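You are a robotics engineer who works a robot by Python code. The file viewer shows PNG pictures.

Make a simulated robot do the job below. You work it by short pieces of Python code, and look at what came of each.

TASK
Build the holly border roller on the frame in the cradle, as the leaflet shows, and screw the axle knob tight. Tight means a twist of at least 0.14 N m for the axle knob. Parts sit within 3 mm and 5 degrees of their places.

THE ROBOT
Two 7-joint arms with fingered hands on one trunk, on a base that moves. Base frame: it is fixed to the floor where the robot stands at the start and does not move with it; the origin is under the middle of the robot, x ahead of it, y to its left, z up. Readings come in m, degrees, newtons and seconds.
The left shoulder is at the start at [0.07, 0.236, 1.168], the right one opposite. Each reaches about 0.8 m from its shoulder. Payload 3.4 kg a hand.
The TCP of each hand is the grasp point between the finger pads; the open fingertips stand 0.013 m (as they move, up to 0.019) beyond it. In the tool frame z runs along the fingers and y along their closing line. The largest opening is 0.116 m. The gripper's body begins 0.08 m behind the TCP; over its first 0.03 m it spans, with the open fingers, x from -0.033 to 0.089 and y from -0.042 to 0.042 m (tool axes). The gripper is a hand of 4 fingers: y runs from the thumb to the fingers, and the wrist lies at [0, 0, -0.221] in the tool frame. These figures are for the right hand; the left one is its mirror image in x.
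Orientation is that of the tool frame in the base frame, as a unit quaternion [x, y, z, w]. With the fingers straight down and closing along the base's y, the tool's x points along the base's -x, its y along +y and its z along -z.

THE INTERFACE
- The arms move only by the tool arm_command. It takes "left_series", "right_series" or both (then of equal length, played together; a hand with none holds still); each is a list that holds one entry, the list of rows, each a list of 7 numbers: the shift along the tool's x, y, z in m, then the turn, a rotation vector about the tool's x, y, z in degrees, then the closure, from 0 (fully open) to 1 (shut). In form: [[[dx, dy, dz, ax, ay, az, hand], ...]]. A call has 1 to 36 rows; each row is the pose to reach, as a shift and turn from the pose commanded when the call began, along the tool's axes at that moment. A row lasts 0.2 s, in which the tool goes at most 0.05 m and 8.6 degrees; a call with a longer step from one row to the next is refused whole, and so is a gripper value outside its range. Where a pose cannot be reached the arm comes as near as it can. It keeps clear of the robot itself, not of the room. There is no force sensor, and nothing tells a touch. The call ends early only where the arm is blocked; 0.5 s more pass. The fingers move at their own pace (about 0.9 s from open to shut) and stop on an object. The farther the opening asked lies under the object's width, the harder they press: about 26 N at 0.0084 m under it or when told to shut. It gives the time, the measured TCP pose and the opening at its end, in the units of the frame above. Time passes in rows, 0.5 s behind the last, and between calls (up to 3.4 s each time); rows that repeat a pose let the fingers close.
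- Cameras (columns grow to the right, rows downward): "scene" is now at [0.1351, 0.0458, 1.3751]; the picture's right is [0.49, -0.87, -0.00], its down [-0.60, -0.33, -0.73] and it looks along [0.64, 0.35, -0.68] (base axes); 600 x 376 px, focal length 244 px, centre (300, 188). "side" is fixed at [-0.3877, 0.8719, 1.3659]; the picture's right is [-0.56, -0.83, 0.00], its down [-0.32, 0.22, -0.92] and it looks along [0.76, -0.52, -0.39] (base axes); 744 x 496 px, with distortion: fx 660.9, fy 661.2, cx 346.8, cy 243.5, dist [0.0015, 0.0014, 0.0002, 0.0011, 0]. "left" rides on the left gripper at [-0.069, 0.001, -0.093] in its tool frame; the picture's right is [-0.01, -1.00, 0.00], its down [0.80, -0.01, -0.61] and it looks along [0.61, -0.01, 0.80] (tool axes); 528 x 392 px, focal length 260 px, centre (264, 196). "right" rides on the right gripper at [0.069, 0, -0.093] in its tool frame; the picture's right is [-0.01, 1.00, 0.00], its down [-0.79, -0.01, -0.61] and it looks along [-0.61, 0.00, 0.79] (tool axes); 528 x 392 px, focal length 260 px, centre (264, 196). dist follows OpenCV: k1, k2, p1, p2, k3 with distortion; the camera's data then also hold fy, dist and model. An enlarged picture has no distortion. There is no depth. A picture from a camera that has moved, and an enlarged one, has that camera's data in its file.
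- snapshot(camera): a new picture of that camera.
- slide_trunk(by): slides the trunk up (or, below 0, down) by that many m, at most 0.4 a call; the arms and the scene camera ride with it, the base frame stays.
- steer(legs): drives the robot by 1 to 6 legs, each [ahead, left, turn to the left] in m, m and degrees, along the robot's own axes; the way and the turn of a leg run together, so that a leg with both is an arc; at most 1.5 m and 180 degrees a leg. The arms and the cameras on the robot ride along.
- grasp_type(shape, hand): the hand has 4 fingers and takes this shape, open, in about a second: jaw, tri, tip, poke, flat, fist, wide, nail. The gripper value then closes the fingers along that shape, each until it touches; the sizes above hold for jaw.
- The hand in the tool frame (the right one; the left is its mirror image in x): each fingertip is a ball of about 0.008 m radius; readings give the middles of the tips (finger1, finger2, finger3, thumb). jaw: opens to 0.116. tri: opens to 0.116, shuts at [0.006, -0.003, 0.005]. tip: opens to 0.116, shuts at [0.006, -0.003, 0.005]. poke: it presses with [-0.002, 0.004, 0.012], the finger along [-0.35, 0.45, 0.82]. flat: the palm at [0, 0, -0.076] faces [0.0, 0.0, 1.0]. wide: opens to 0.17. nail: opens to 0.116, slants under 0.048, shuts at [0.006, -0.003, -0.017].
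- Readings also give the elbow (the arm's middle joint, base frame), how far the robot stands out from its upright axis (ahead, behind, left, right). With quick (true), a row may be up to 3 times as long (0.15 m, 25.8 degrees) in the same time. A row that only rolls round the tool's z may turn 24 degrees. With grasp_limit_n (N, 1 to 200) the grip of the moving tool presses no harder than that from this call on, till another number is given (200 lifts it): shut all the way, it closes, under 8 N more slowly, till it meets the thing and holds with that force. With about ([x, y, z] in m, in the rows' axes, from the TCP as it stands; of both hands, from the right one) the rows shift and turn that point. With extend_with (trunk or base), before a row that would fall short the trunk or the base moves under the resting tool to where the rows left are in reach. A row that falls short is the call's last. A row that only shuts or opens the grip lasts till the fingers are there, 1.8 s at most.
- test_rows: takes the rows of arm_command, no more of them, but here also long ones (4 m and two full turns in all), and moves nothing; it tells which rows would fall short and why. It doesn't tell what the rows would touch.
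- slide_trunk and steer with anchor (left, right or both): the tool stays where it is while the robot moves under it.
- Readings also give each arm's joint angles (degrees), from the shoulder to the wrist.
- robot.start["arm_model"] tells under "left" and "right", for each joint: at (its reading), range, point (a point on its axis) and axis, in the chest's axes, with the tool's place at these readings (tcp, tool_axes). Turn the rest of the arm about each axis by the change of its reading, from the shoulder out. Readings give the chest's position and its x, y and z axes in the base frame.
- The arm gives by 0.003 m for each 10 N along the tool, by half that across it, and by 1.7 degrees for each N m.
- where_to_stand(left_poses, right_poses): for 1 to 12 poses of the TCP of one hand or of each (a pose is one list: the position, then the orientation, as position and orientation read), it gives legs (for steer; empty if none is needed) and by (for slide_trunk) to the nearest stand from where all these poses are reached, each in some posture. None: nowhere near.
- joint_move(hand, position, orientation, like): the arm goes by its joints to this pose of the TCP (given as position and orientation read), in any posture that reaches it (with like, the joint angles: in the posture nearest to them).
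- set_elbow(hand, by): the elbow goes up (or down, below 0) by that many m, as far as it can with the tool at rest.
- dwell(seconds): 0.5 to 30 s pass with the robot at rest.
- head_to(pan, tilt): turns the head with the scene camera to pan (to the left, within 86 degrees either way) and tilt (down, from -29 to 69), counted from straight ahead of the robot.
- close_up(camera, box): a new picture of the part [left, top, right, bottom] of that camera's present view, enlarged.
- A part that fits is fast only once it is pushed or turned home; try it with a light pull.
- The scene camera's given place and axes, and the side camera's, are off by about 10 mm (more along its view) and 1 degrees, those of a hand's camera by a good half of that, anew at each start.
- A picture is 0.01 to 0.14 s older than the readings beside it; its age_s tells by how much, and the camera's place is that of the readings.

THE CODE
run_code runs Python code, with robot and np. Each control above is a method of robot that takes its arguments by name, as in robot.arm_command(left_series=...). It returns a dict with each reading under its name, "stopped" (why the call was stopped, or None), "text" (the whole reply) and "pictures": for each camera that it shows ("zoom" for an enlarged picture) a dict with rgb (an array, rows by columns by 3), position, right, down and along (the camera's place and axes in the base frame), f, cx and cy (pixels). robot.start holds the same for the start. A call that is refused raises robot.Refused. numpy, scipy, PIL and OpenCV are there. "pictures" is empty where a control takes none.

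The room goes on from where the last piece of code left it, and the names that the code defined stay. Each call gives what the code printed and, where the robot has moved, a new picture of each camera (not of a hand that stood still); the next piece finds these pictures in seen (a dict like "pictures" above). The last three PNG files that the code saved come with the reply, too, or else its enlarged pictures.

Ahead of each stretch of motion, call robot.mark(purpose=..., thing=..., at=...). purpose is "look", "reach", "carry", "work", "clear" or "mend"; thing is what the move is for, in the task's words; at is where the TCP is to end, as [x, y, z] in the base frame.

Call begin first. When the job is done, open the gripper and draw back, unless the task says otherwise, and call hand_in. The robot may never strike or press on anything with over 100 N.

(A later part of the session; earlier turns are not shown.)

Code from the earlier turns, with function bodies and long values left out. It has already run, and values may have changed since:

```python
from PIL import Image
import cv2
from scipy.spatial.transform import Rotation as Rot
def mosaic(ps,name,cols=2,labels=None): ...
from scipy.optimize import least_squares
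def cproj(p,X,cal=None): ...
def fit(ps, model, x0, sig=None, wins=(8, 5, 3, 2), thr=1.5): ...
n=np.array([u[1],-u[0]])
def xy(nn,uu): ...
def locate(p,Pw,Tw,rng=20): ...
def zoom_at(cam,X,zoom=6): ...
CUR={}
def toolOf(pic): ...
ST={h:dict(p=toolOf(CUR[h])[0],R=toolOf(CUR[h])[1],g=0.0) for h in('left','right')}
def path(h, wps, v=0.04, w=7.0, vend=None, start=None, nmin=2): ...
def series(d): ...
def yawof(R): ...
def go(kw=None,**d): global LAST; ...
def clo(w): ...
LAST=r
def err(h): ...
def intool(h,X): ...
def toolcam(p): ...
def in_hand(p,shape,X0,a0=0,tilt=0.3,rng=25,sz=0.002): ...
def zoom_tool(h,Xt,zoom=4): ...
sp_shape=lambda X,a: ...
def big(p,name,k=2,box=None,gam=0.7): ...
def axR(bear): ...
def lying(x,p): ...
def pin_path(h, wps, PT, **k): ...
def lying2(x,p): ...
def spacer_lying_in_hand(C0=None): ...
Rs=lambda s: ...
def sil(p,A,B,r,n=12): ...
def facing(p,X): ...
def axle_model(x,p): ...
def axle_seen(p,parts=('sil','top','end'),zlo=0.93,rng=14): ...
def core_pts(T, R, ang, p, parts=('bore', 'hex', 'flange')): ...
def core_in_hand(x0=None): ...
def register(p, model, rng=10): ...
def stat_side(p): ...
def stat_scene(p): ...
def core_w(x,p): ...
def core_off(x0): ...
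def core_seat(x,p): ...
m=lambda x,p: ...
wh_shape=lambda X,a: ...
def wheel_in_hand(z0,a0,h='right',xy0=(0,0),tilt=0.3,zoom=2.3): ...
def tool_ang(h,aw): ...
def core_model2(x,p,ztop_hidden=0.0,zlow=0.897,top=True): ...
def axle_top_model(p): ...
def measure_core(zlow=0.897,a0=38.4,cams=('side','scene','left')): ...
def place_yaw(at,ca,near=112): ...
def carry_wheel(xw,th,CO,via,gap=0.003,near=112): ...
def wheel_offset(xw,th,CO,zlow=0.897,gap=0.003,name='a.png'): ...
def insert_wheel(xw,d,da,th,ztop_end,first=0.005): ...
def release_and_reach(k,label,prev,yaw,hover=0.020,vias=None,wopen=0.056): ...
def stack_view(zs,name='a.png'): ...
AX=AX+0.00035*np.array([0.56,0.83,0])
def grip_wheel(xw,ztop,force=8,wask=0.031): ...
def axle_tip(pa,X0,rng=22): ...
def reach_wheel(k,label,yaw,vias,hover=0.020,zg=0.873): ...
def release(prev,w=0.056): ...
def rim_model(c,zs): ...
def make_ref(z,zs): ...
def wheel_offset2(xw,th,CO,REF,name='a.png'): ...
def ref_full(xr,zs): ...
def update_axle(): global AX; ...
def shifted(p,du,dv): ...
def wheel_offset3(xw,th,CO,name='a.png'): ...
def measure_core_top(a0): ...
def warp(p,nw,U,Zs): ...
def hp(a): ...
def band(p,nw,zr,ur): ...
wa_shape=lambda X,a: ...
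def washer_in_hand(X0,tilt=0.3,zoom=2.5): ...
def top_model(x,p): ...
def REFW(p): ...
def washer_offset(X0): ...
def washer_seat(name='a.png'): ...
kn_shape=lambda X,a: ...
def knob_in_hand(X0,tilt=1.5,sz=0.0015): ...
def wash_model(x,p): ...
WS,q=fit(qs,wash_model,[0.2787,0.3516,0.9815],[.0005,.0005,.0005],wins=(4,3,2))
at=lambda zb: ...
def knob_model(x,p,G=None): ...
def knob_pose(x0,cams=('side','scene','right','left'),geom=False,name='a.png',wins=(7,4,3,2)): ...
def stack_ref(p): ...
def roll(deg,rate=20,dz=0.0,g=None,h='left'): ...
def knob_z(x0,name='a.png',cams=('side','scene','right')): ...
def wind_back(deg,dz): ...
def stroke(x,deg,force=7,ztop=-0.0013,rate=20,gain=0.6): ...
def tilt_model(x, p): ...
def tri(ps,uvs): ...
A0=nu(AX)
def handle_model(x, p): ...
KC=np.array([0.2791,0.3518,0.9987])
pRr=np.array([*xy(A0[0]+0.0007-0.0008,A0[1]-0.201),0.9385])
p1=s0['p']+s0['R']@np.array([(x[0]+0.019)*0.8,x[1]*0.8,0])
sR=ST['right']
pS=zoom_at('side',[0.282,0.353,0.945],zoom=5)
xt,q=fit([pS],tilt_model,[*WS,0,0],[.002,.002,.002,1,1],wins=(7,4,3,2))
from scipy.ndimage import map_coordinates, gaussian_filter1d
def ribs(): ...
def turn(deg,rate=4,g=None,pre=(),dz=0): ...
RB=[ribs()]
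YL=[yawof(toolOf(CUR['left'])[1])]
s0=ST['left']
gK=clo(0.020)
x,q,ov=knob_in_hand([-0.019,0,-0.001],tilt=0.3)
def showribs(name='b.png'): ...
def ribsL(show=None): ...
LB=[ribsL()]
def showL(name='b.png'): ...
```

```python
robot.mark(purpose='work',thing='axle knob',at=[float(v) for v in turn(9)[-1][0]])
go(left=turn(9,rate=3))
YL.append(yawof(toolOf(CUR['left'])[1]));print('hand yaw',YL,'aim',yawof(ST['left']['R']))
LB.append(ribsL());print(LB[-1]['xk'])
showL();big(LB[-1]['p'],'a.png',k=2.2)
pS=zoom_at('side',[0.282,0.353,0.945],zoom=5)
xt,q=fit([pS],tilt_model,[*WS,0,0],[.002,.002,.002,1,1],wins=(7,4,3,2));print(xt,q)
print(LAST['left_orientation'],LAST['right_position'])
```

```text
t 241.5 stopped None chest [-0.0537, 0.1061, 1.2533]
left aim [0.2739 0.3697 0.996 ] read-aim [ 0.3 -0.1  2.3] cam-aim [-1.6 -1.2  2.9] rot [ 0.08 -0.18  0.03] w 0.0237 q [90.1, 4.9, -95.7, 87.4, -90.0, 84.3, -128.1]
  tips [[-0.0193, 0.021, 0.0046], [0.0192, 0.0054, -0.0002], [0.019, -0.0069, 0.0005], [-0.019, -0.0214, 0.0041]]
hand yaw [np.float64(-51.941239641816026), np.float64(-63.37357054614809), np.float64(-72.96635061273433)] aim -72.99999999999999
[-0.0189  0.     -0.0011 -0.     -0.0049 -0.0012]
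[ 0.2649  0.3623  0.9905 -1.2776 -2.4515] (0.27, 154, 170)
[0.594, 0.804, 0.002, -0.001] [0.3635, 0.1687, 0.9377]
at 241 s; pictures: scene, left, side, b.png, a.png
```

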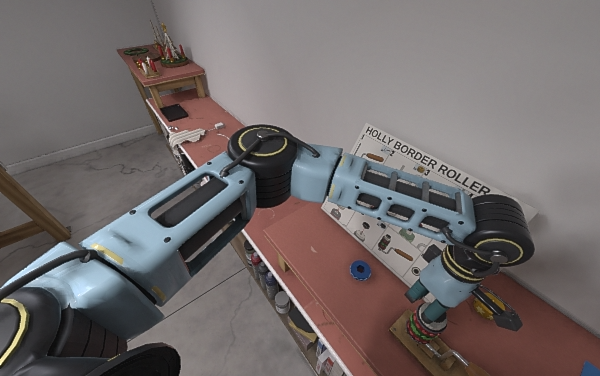

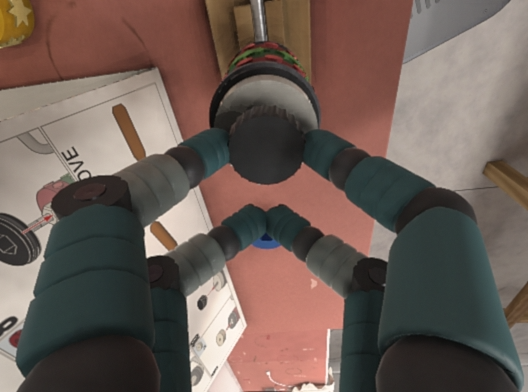

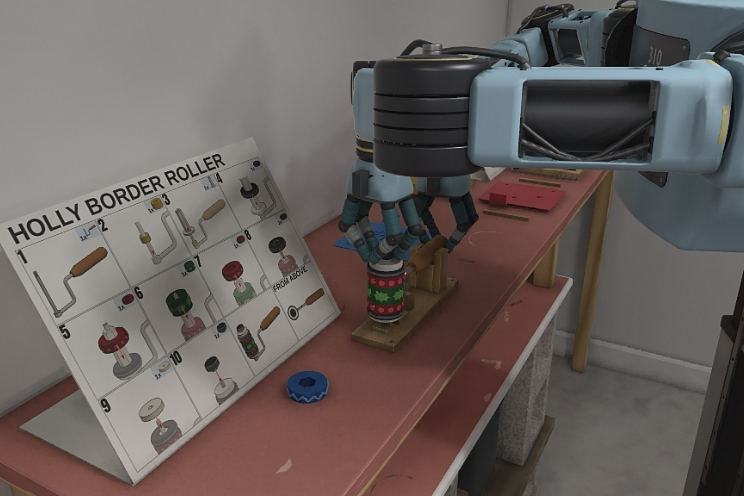

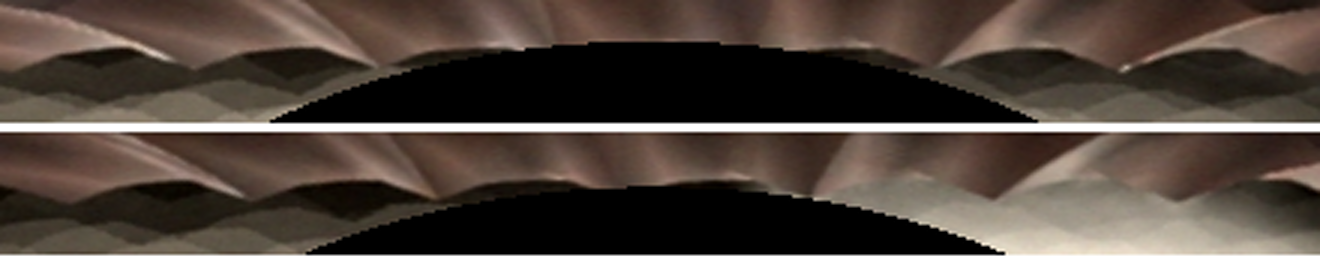

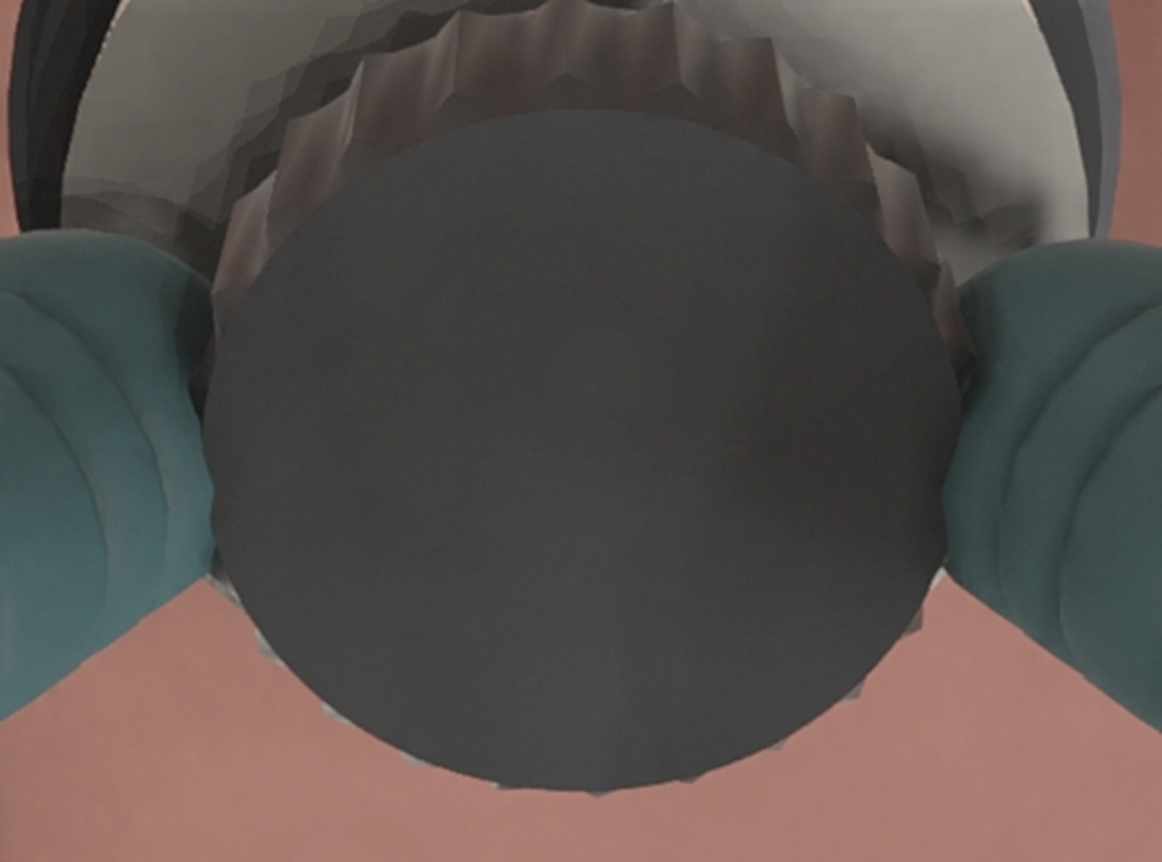

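```python
s0=ST['left']
robot.mark(purpose='work',thing='axle knob',at=[float(v) for v in turn(11)[-1][0]])
go(left=turn(11,rate=4,g=1.0,pre=[(s0['p'],s0['R'],1.0)]))
YL.append(yawof(toolOf(CUR['left'])[1]));print('hand yaw',YL,'aim',yawof(ST['left']['R']))
LB.append(ribsL());print(LB[-1]['xk'])
showL();big(LB[-1]['p'],'a.png',k=2.2)
print(LAST['left_orientation'],LAST['right_position'],LAST['right_fingertips'])
FULL_L=dict(CUR['left'])
```

```text
t 242.9 stopped None chest [-0.0537, 0.1056, 1.2533]
left aim [0.2774 0.3704 0.996 ] read-aim [0.3 0.3 2.3] cam-aim [-0.8  0.7  1.7] rot [ 0.12 -0.16  0.56] w 0.0229 q [89.9, 4.2, -95.6, 86.0, -89.9, 84.3, -139.3]
  tips [[-0.019, 0.0199, 0.0044], [0.0191, 0.0053, -0.0015], [0.0192, -0.0055, -0.0002], [-0.019, -0.0197, 0.0042]]
hand yaw [np.float64(-51.941239641816026), np.float64(-63.37357054614809), np.float64(-72.96635061273433), np.float64(-83.43762122947227)] aim -83.99999999999999
[-0.0184  0.     -0.0014  0.      0.0069 -0.0082]
[0.666, 0.746, 0.001, 0.0] [0.3632, 0.1686, 0.9375] [[0.0183, 0.0177, 0.0049], [-0.019, 0.0181, 0.005], [-0.0182, -0.0189, 0.0057], [0.0178, -0.0183, 0.0039]]
at 243 s; pictures: scene, left, side, b.png, a.png
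```

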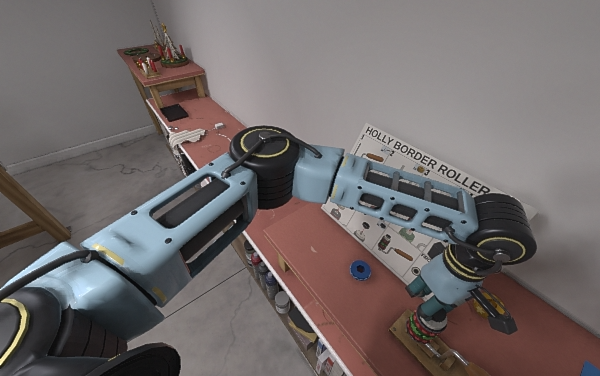

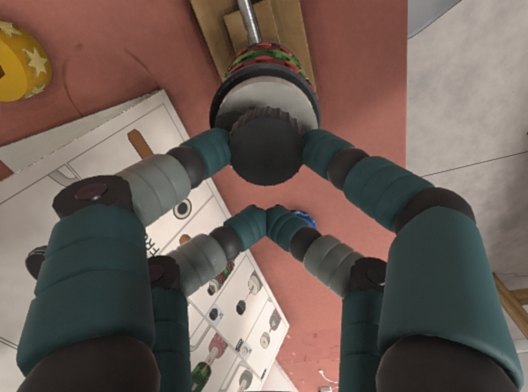

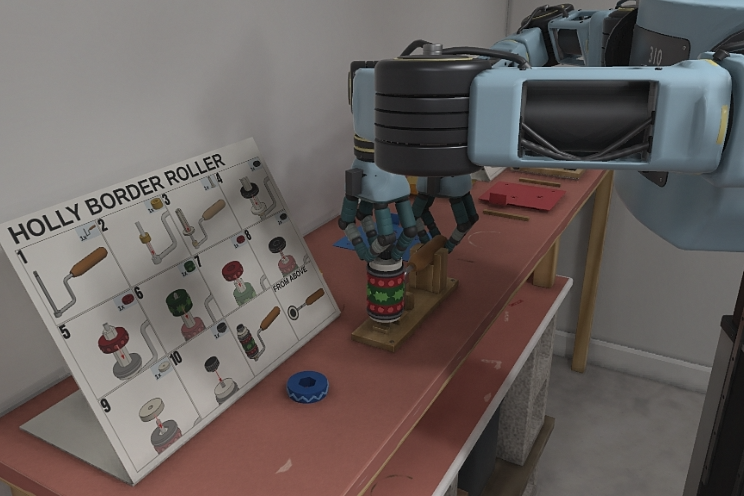

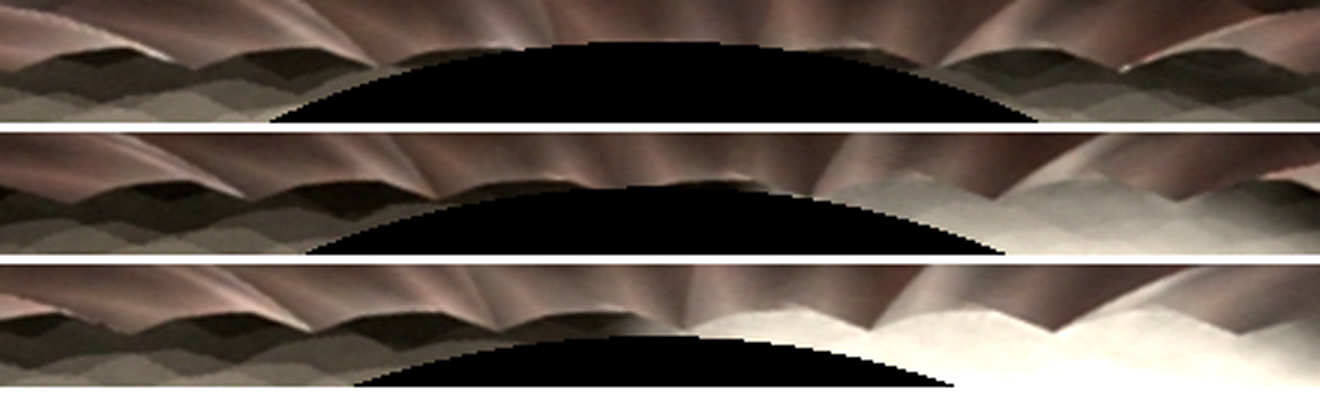

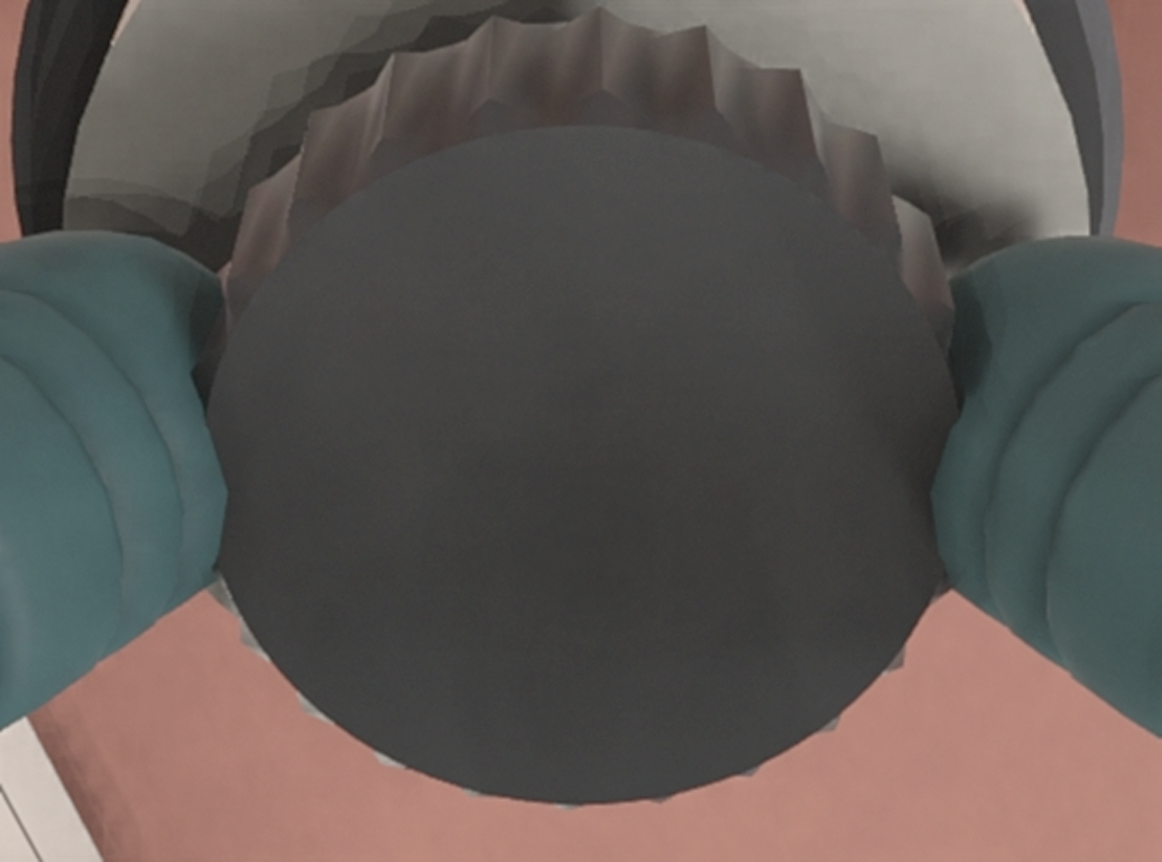

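```python
def tiles(cam='left',n_=3):
    rows=[]
    for j in range(n_):
        row=[]
        for i in range(n_):
            b=[528*i/n_,390*j/n_,528*(i+1)/n_,390*j/n_+392/n_]
            row.append(robot.close_up(camera=cam,box=b)['pictures']['zoom'])
        rows.append(row)
    return [p for r in rows for p in r]
TB=tiles()
s0=ST['left']
robot.mark(purpose='clear',thing='axle knob',at=[float(v) for v in s0['p']])
go(left=[(s0['p'],s0['R'],clo(0.044))])
TA=tiles()
RB.append(ribs());showribs('b.png')
LB.append(ribsL());showL('c.png')
print(TB[0].keys(),TB[0]['rgb'].shape,TB[0]['f'],TB[0]['cx'],TB[0]['cy'])
```

```text
t 244.4 stopped None chest [-0.0534, 0.1056, 1.2533]
left aim [0.2774 0.3704 0.996 ] read-aim [0.1 0.3 1.8] cam-aim [-1.5 -0.5  1.2] rot [ 0.18 -0.02 -0.15] w 0.0434 q [89.9, 4.3, -95.7, 86.0, -89.9, 84.3, -139.9]
  tips [[-0.0196, 0.0296, 0.005], [0.0184, 0.0297, 0.0052], [0.0192, -0.029, 0.0039], [-0.0178, -0.0311, 0.005]]
ribs: phase 3.45 amp 0.88 knob px shift [-1.  -1.8] (0.74, 36, 94)
dict_keys(['position', 'right', 'down', 'along', 'f', 'cx', 'cy', 'age_s', 'rgb']) (392, 528, 3) 779.6 791.8 587.9
at 244 s; pictures: scene, left, side, b.png, c.png
```

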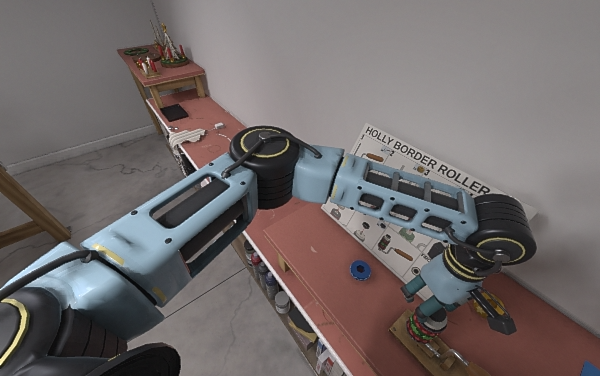

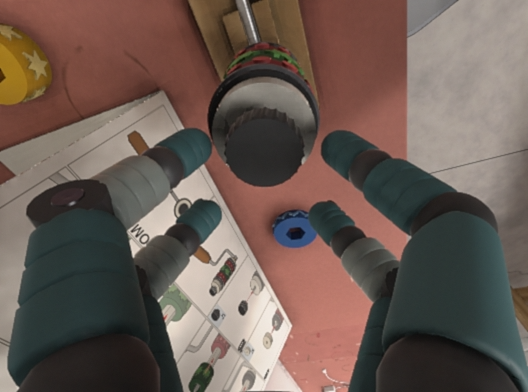

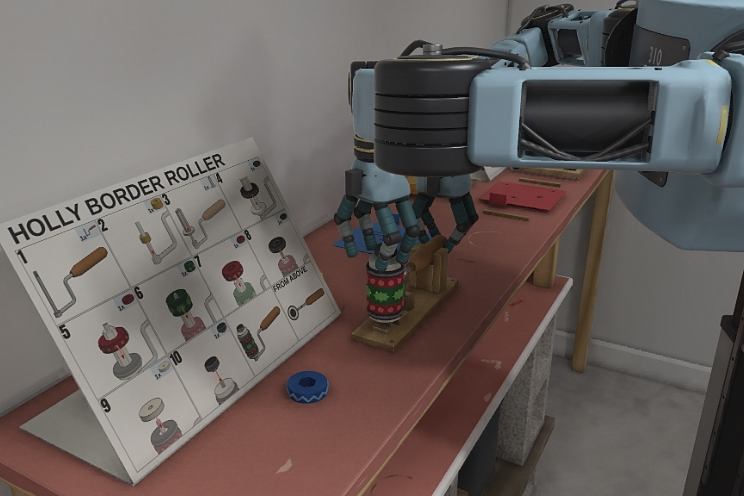

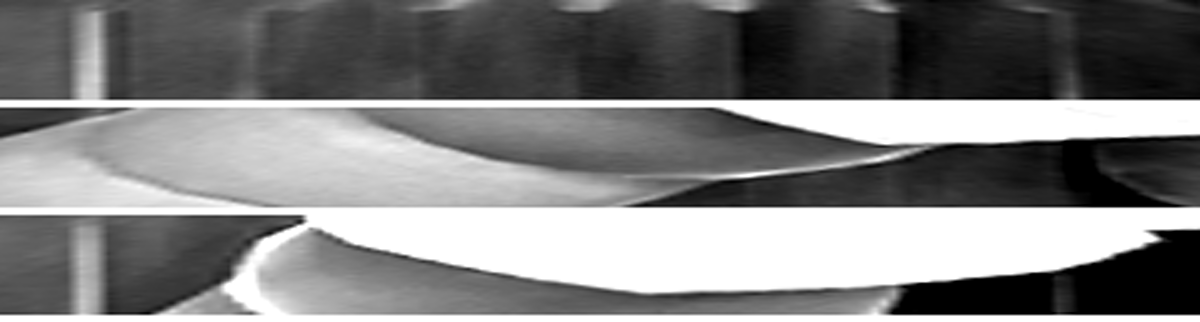

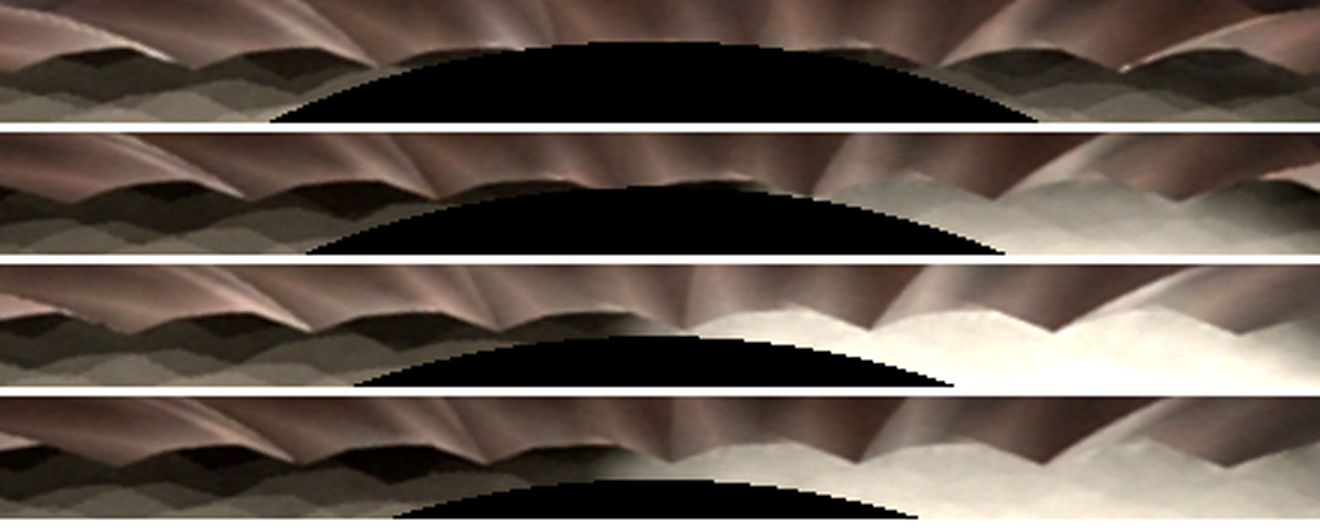

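```python
pc0,Rc0=toolOf(CUR['left']);rowsA=[];rowsB=[]
for pb,pa in zip(TB,TA):
    gb=cv2.cvtColor(pb['rgb'].astype(np.uint8),cv2.COLOR_RGB2GRAY);ga=cv2.cvtColor(pa['rgb'].astype(np.uint8),cv2.COLOR_RGB2GRAY)
    gb=cv2.GaussianBlur(gb,(0,0),1.2);ga=cv2.GaussianBlur(ga,(0,0),1.2)
    nb=lambda g:np.clip(128+3*(g.astype(float)-cv2.GaussianBlur(g.astype(float),(0,0),8)),0,255).astype(np.uint8)
    pts=cv2.goodFeaturesToTrack(gb,80,0.05,10)
    if pts is None: continue
    q1,st,_=cv2.calcOpticalFlowPyrLK(nb(gb),nb(ga),pts,None,winSize=(25,25),maxLevel=2)
    q0,st2,_=cv2.calcOpticalFlowPyrLK(nb(ga),nb(gb),q1,None,winSize=(25,25),maxLevel=2)
    for a,b,c,s in zip(pts[:,0],q1[:,0],q0[:,0],st[:,0]):
        if s and np.linalg.norm(a-c)<0.3 and np.linalg.norm(a-b)<25:
            rowsB.append([(a[0]-pb['cx'])/pb['f'],(a[1]-pb['cy'])/pb['f'],1]);rowsA.append([(b[0]-pa['cx'])/pa['f'],(b[1]-pa['cy'])/pa['f'],1])
rb=np.array(rowsB);ra=np.array(rowsA);pb=TB[0];Mc=np.stack([pb['right'],pb['down'],pb['along']],1);o=np.array(pb['position'])
dw=rb@Mc.T;tb=(0.848-o[2])/dw[:,2];Xb=o+dw*tb[:,None];nn_=Xb[:,:2]@n
tt=np.where(nn_>0.315,tb,(0-o[2])/dw[:,2]);Xw=o+dw*tt[:,None]
px=rb[:,:2]*260+[264,196]
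keep=((px[:,1]<120)&((px[:,0]<205)|(px[:,0]>325)))|((px[:,1]>215)&(px[:,0]>222)&(px[:,0]<305))|((px[:,0]>420)&(px[:,1]<170))
def resid(y):
    Rr_=Rot.from_rotvec(np.radians(y[:3])).as_matrix();Xc=((Xw[keep]-pc0-y[3:]/1000)@Rr_+pc0-o)@Mc
    return np.concatenate([((Xc[:,:2]/Xc[:,2:])-ra[keep,:2]).ravel()*780,y[3:]*0.5])
s=least_squares(resid,np.zeros(6),loss='cauchy',f_scale=0.7)
print(keep.sum(),'rot deg',s.x[:3].round(3),'shift mm',s.x[3:].round(2),'median px',np.median(abs(s.fun)).round(2),'torque',abs(s.x[2])/1.7)
```

```text
80 rot deg [-0.02   0.17  -0.644] shift mm [ 0.22  0.01 -0.3 ] median px 0.15 torque 0.37894541008132854
at 244 s; pictures: none, as the robot has not moved
```

```python
sL=ST['left'];sR=ST['right']
endL=np.array([0.19,0.46,1.09]);endR=np.array([0.375,0.135,1.075])
ppL=path('left',[(sL['p']+[0,0,0.04],None,clo(0.055),0.018),(endL,None,clo(0.08),0.035)])
gO=clo(0.055)
ppR=[(sR['p'],sR['R'],clo(0.04)),(sR['p'],sR['R'],gO),(sR['p']+[0,0,0.002],sR['R'],gO)]
ppR+=path('right',[(sR['p']+[0,0,0.045],None,clo(0.065),0.02),(endR,None,clo(0.08),0.035)],start=dict(p=ppR[-1][0],R=sR['R'],g=gO))
print(len(ppL),len(ppR))
r=robot.test_rows(**series(dict(left=ppL,right=ppR)));print(r['text'][:200])
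if r['text'].startswith('every row is in reach'):
    robot.mark(purpose='clear',thing='holly border roller',at=[float(v) for v in endL])
    go(left=ppL,right=ppR)
    zk=knob_z(0.9987,'a.png')
    pS=zoom_at('side',[0.282,0.353,0.945],zoom=5);pR=zoom_at('right',[0.282,0.353,0.97],zoom=5)
    xt,q=fit([pS,pR],tilt_model,[*WS,0,0],[.002,.002,.002,1,1],wins=(7,4,3,2));print(xt,q,'shift',((xt[:3]-WS)*1000).round(1))
    big(zoom_at('side',[0.30,0.31,0.925],zoom=3.6),'b.png',k=1.9)
    big(zoom_at('side',[0.34,0.50,0.96],zoom=1.9),'c.png',k=1.9)
```

```text
8 10
every row is in reach
left fingertips at the last pose, as now bent (base frame): [[0.221, 0.443, 1.086], [0.217, 0.481, 1.086], [0.159, 0.474, 1.087], [0.161, 0.438, 1.086]]
right fingertips at the l
t 247.2 stopped None chest [-0.0542, 0.1068, 1.2524]
left aim [0.19 0.46 1.09] read-aim [-0.3 -2.1  3. ] cam-aim [-0.9 -0.7  1.4] rot [ 0.18 -0.14 -0.15] w 0.0799 q [99.1, 28.9, -88.9, 104.1, -81.1, 93.4, -146.2]
  tips [[-0.0202, 0.0467, 0.0051], [0.0192, 0.0471, 0.0048], [0.0192, -0.0474, 0.0036], [-0.0182, -0.0475, 0.0054]]
right aim [0.375 0.135 1.075] read-aim [-1.2 -1.1  1.3] cam-aim [-1.6 -0.8 -1.2] rot [-0.04  0.23  0.28] w 0.0818 q [99.7, 90.9, -88.7, 140.5, -81.5, 97.1, 72.9]
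  tips [[0.0186, 0.0481, 0.0053], [-0.0192, 0.0487, 0.0048], [-0.019, -0.048, 0.0057], [0.0187, -0.0477, 0.0046]]
reg side -0.58 -1.53 67 74
reg scene 4.47 2.91 66 74
reg right -0.78 2.14 71 74
knob [0.279  0.3516 0.9987] (0.25, 211, 248) hub over washer 1.45
[ 0.2793  0.3519  0.9816 -0.2317 -0.2469] (0.24, 232, 244) shift [0.1 0.2 0.4]
at 247 s; pictures: scene, right, left, side, a.png, b.png, c.png
```

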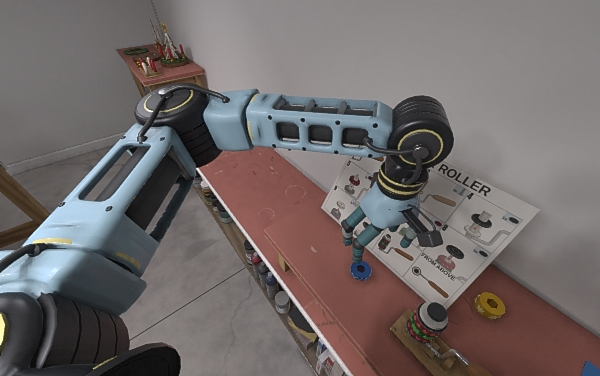

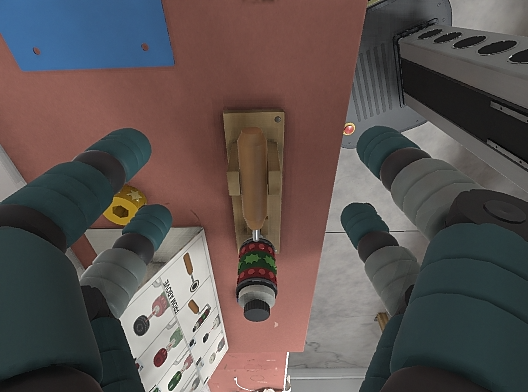

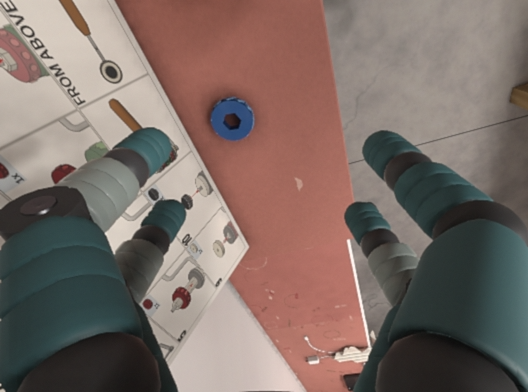

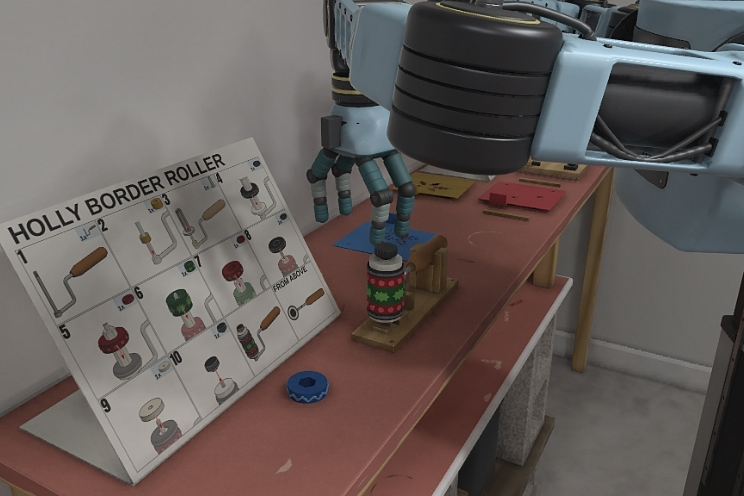

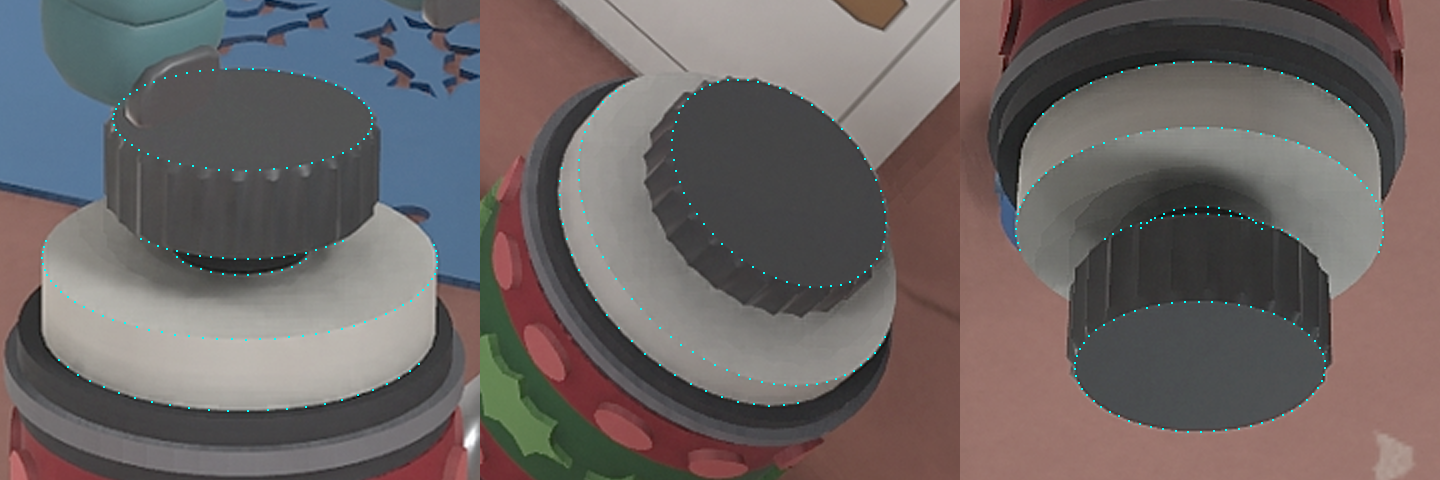

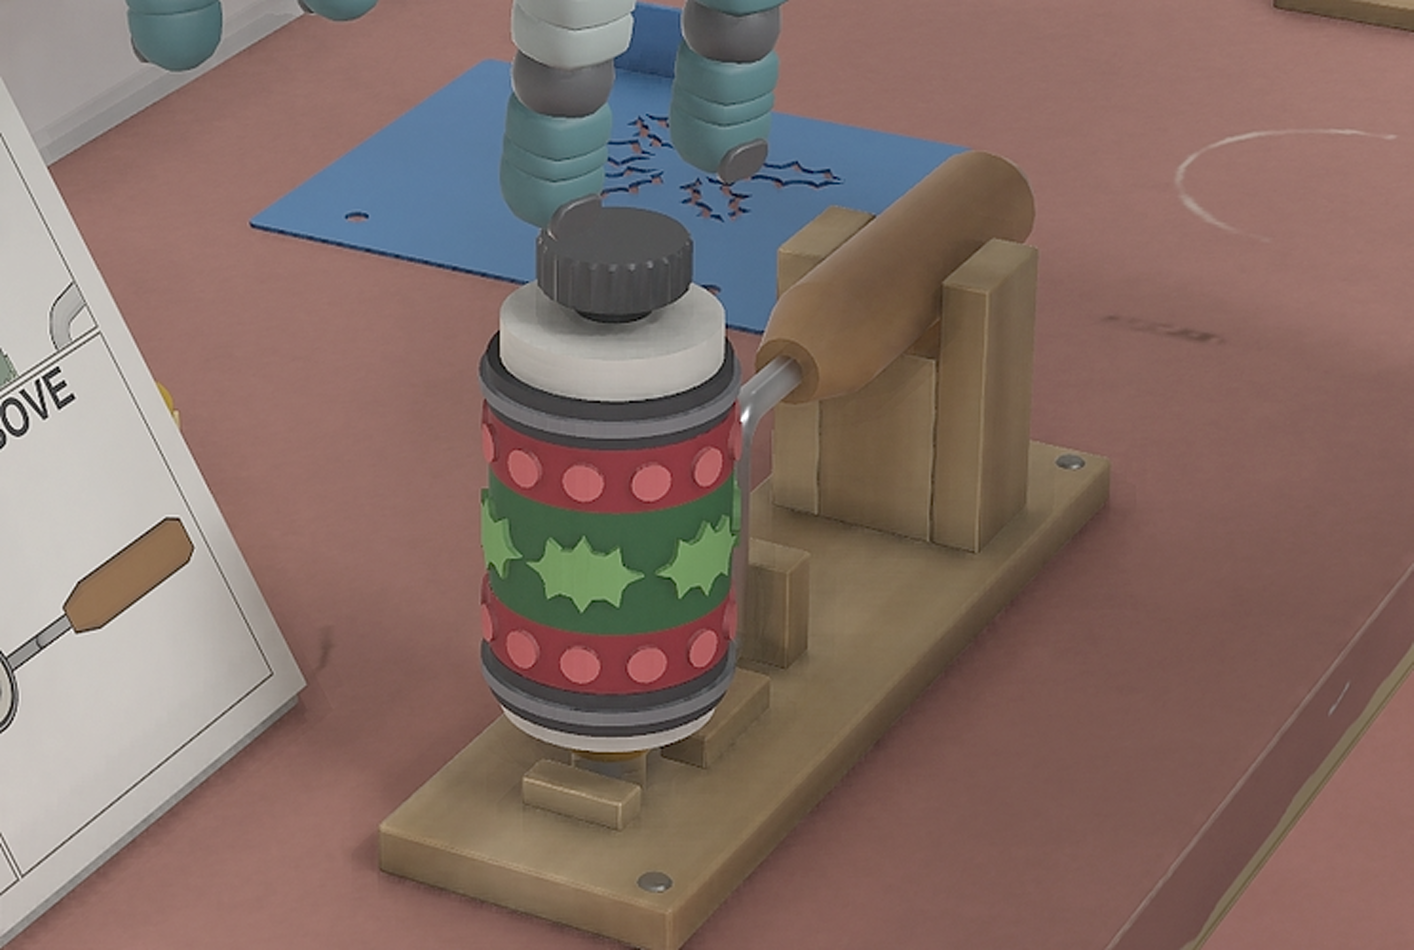

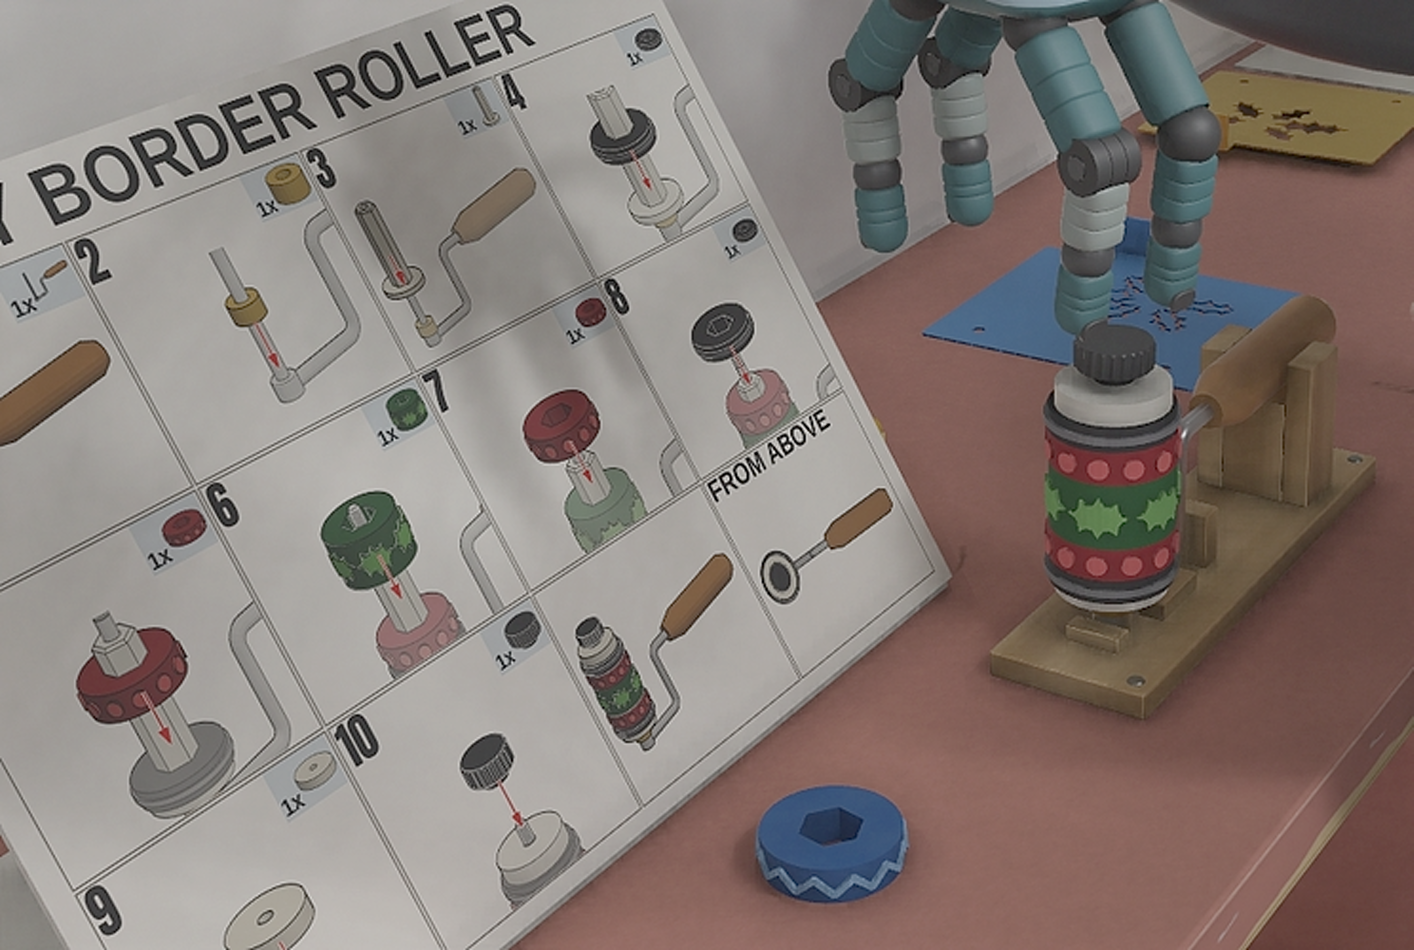

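```python
a=robot.start['pictures']['side']['rgb'];b=robot.snapshot(camera='side')['pictures']['side']['rgb']
Image.fromarray(np.hstack([a,b]).astype(np.uint8)).save('a.png')
print(np.linalg.norm(np.array(LAST['left_position'])-KC),np.linalg.norm(np.array(LAST['right_position'])-np.array([*xy(A0[0],A0[1]-0.2),0.947])))
```

```text
0.16775595369464533 0.13474940218688558
at 247 s; pictures: a.png
```

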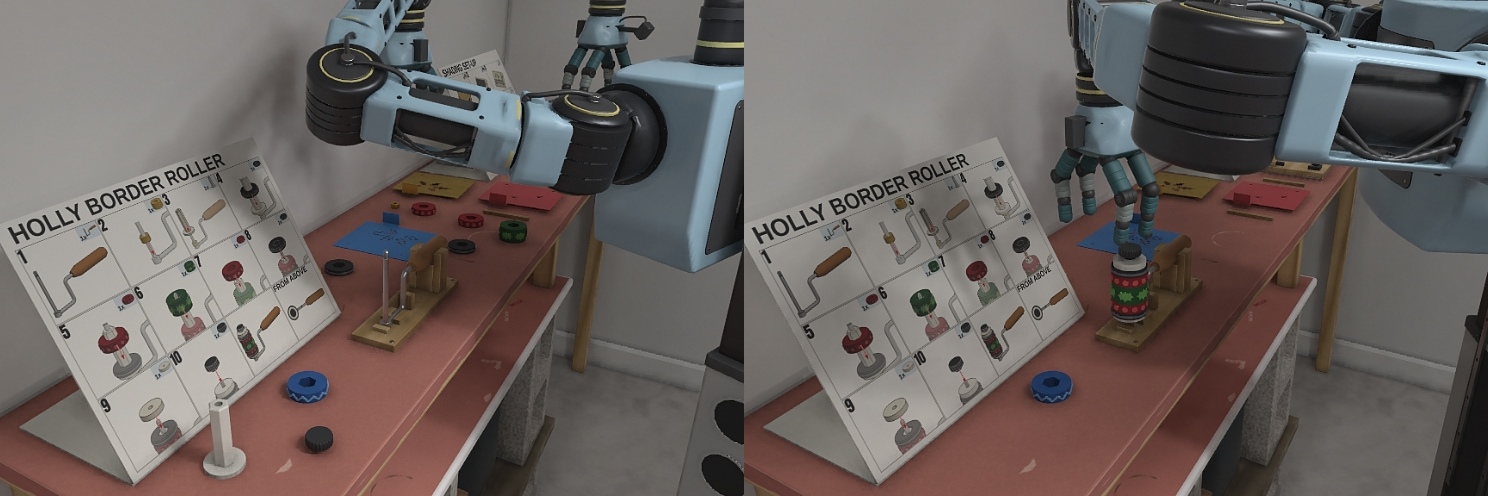

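Request:
hand_in()

```text
Handed in.
```

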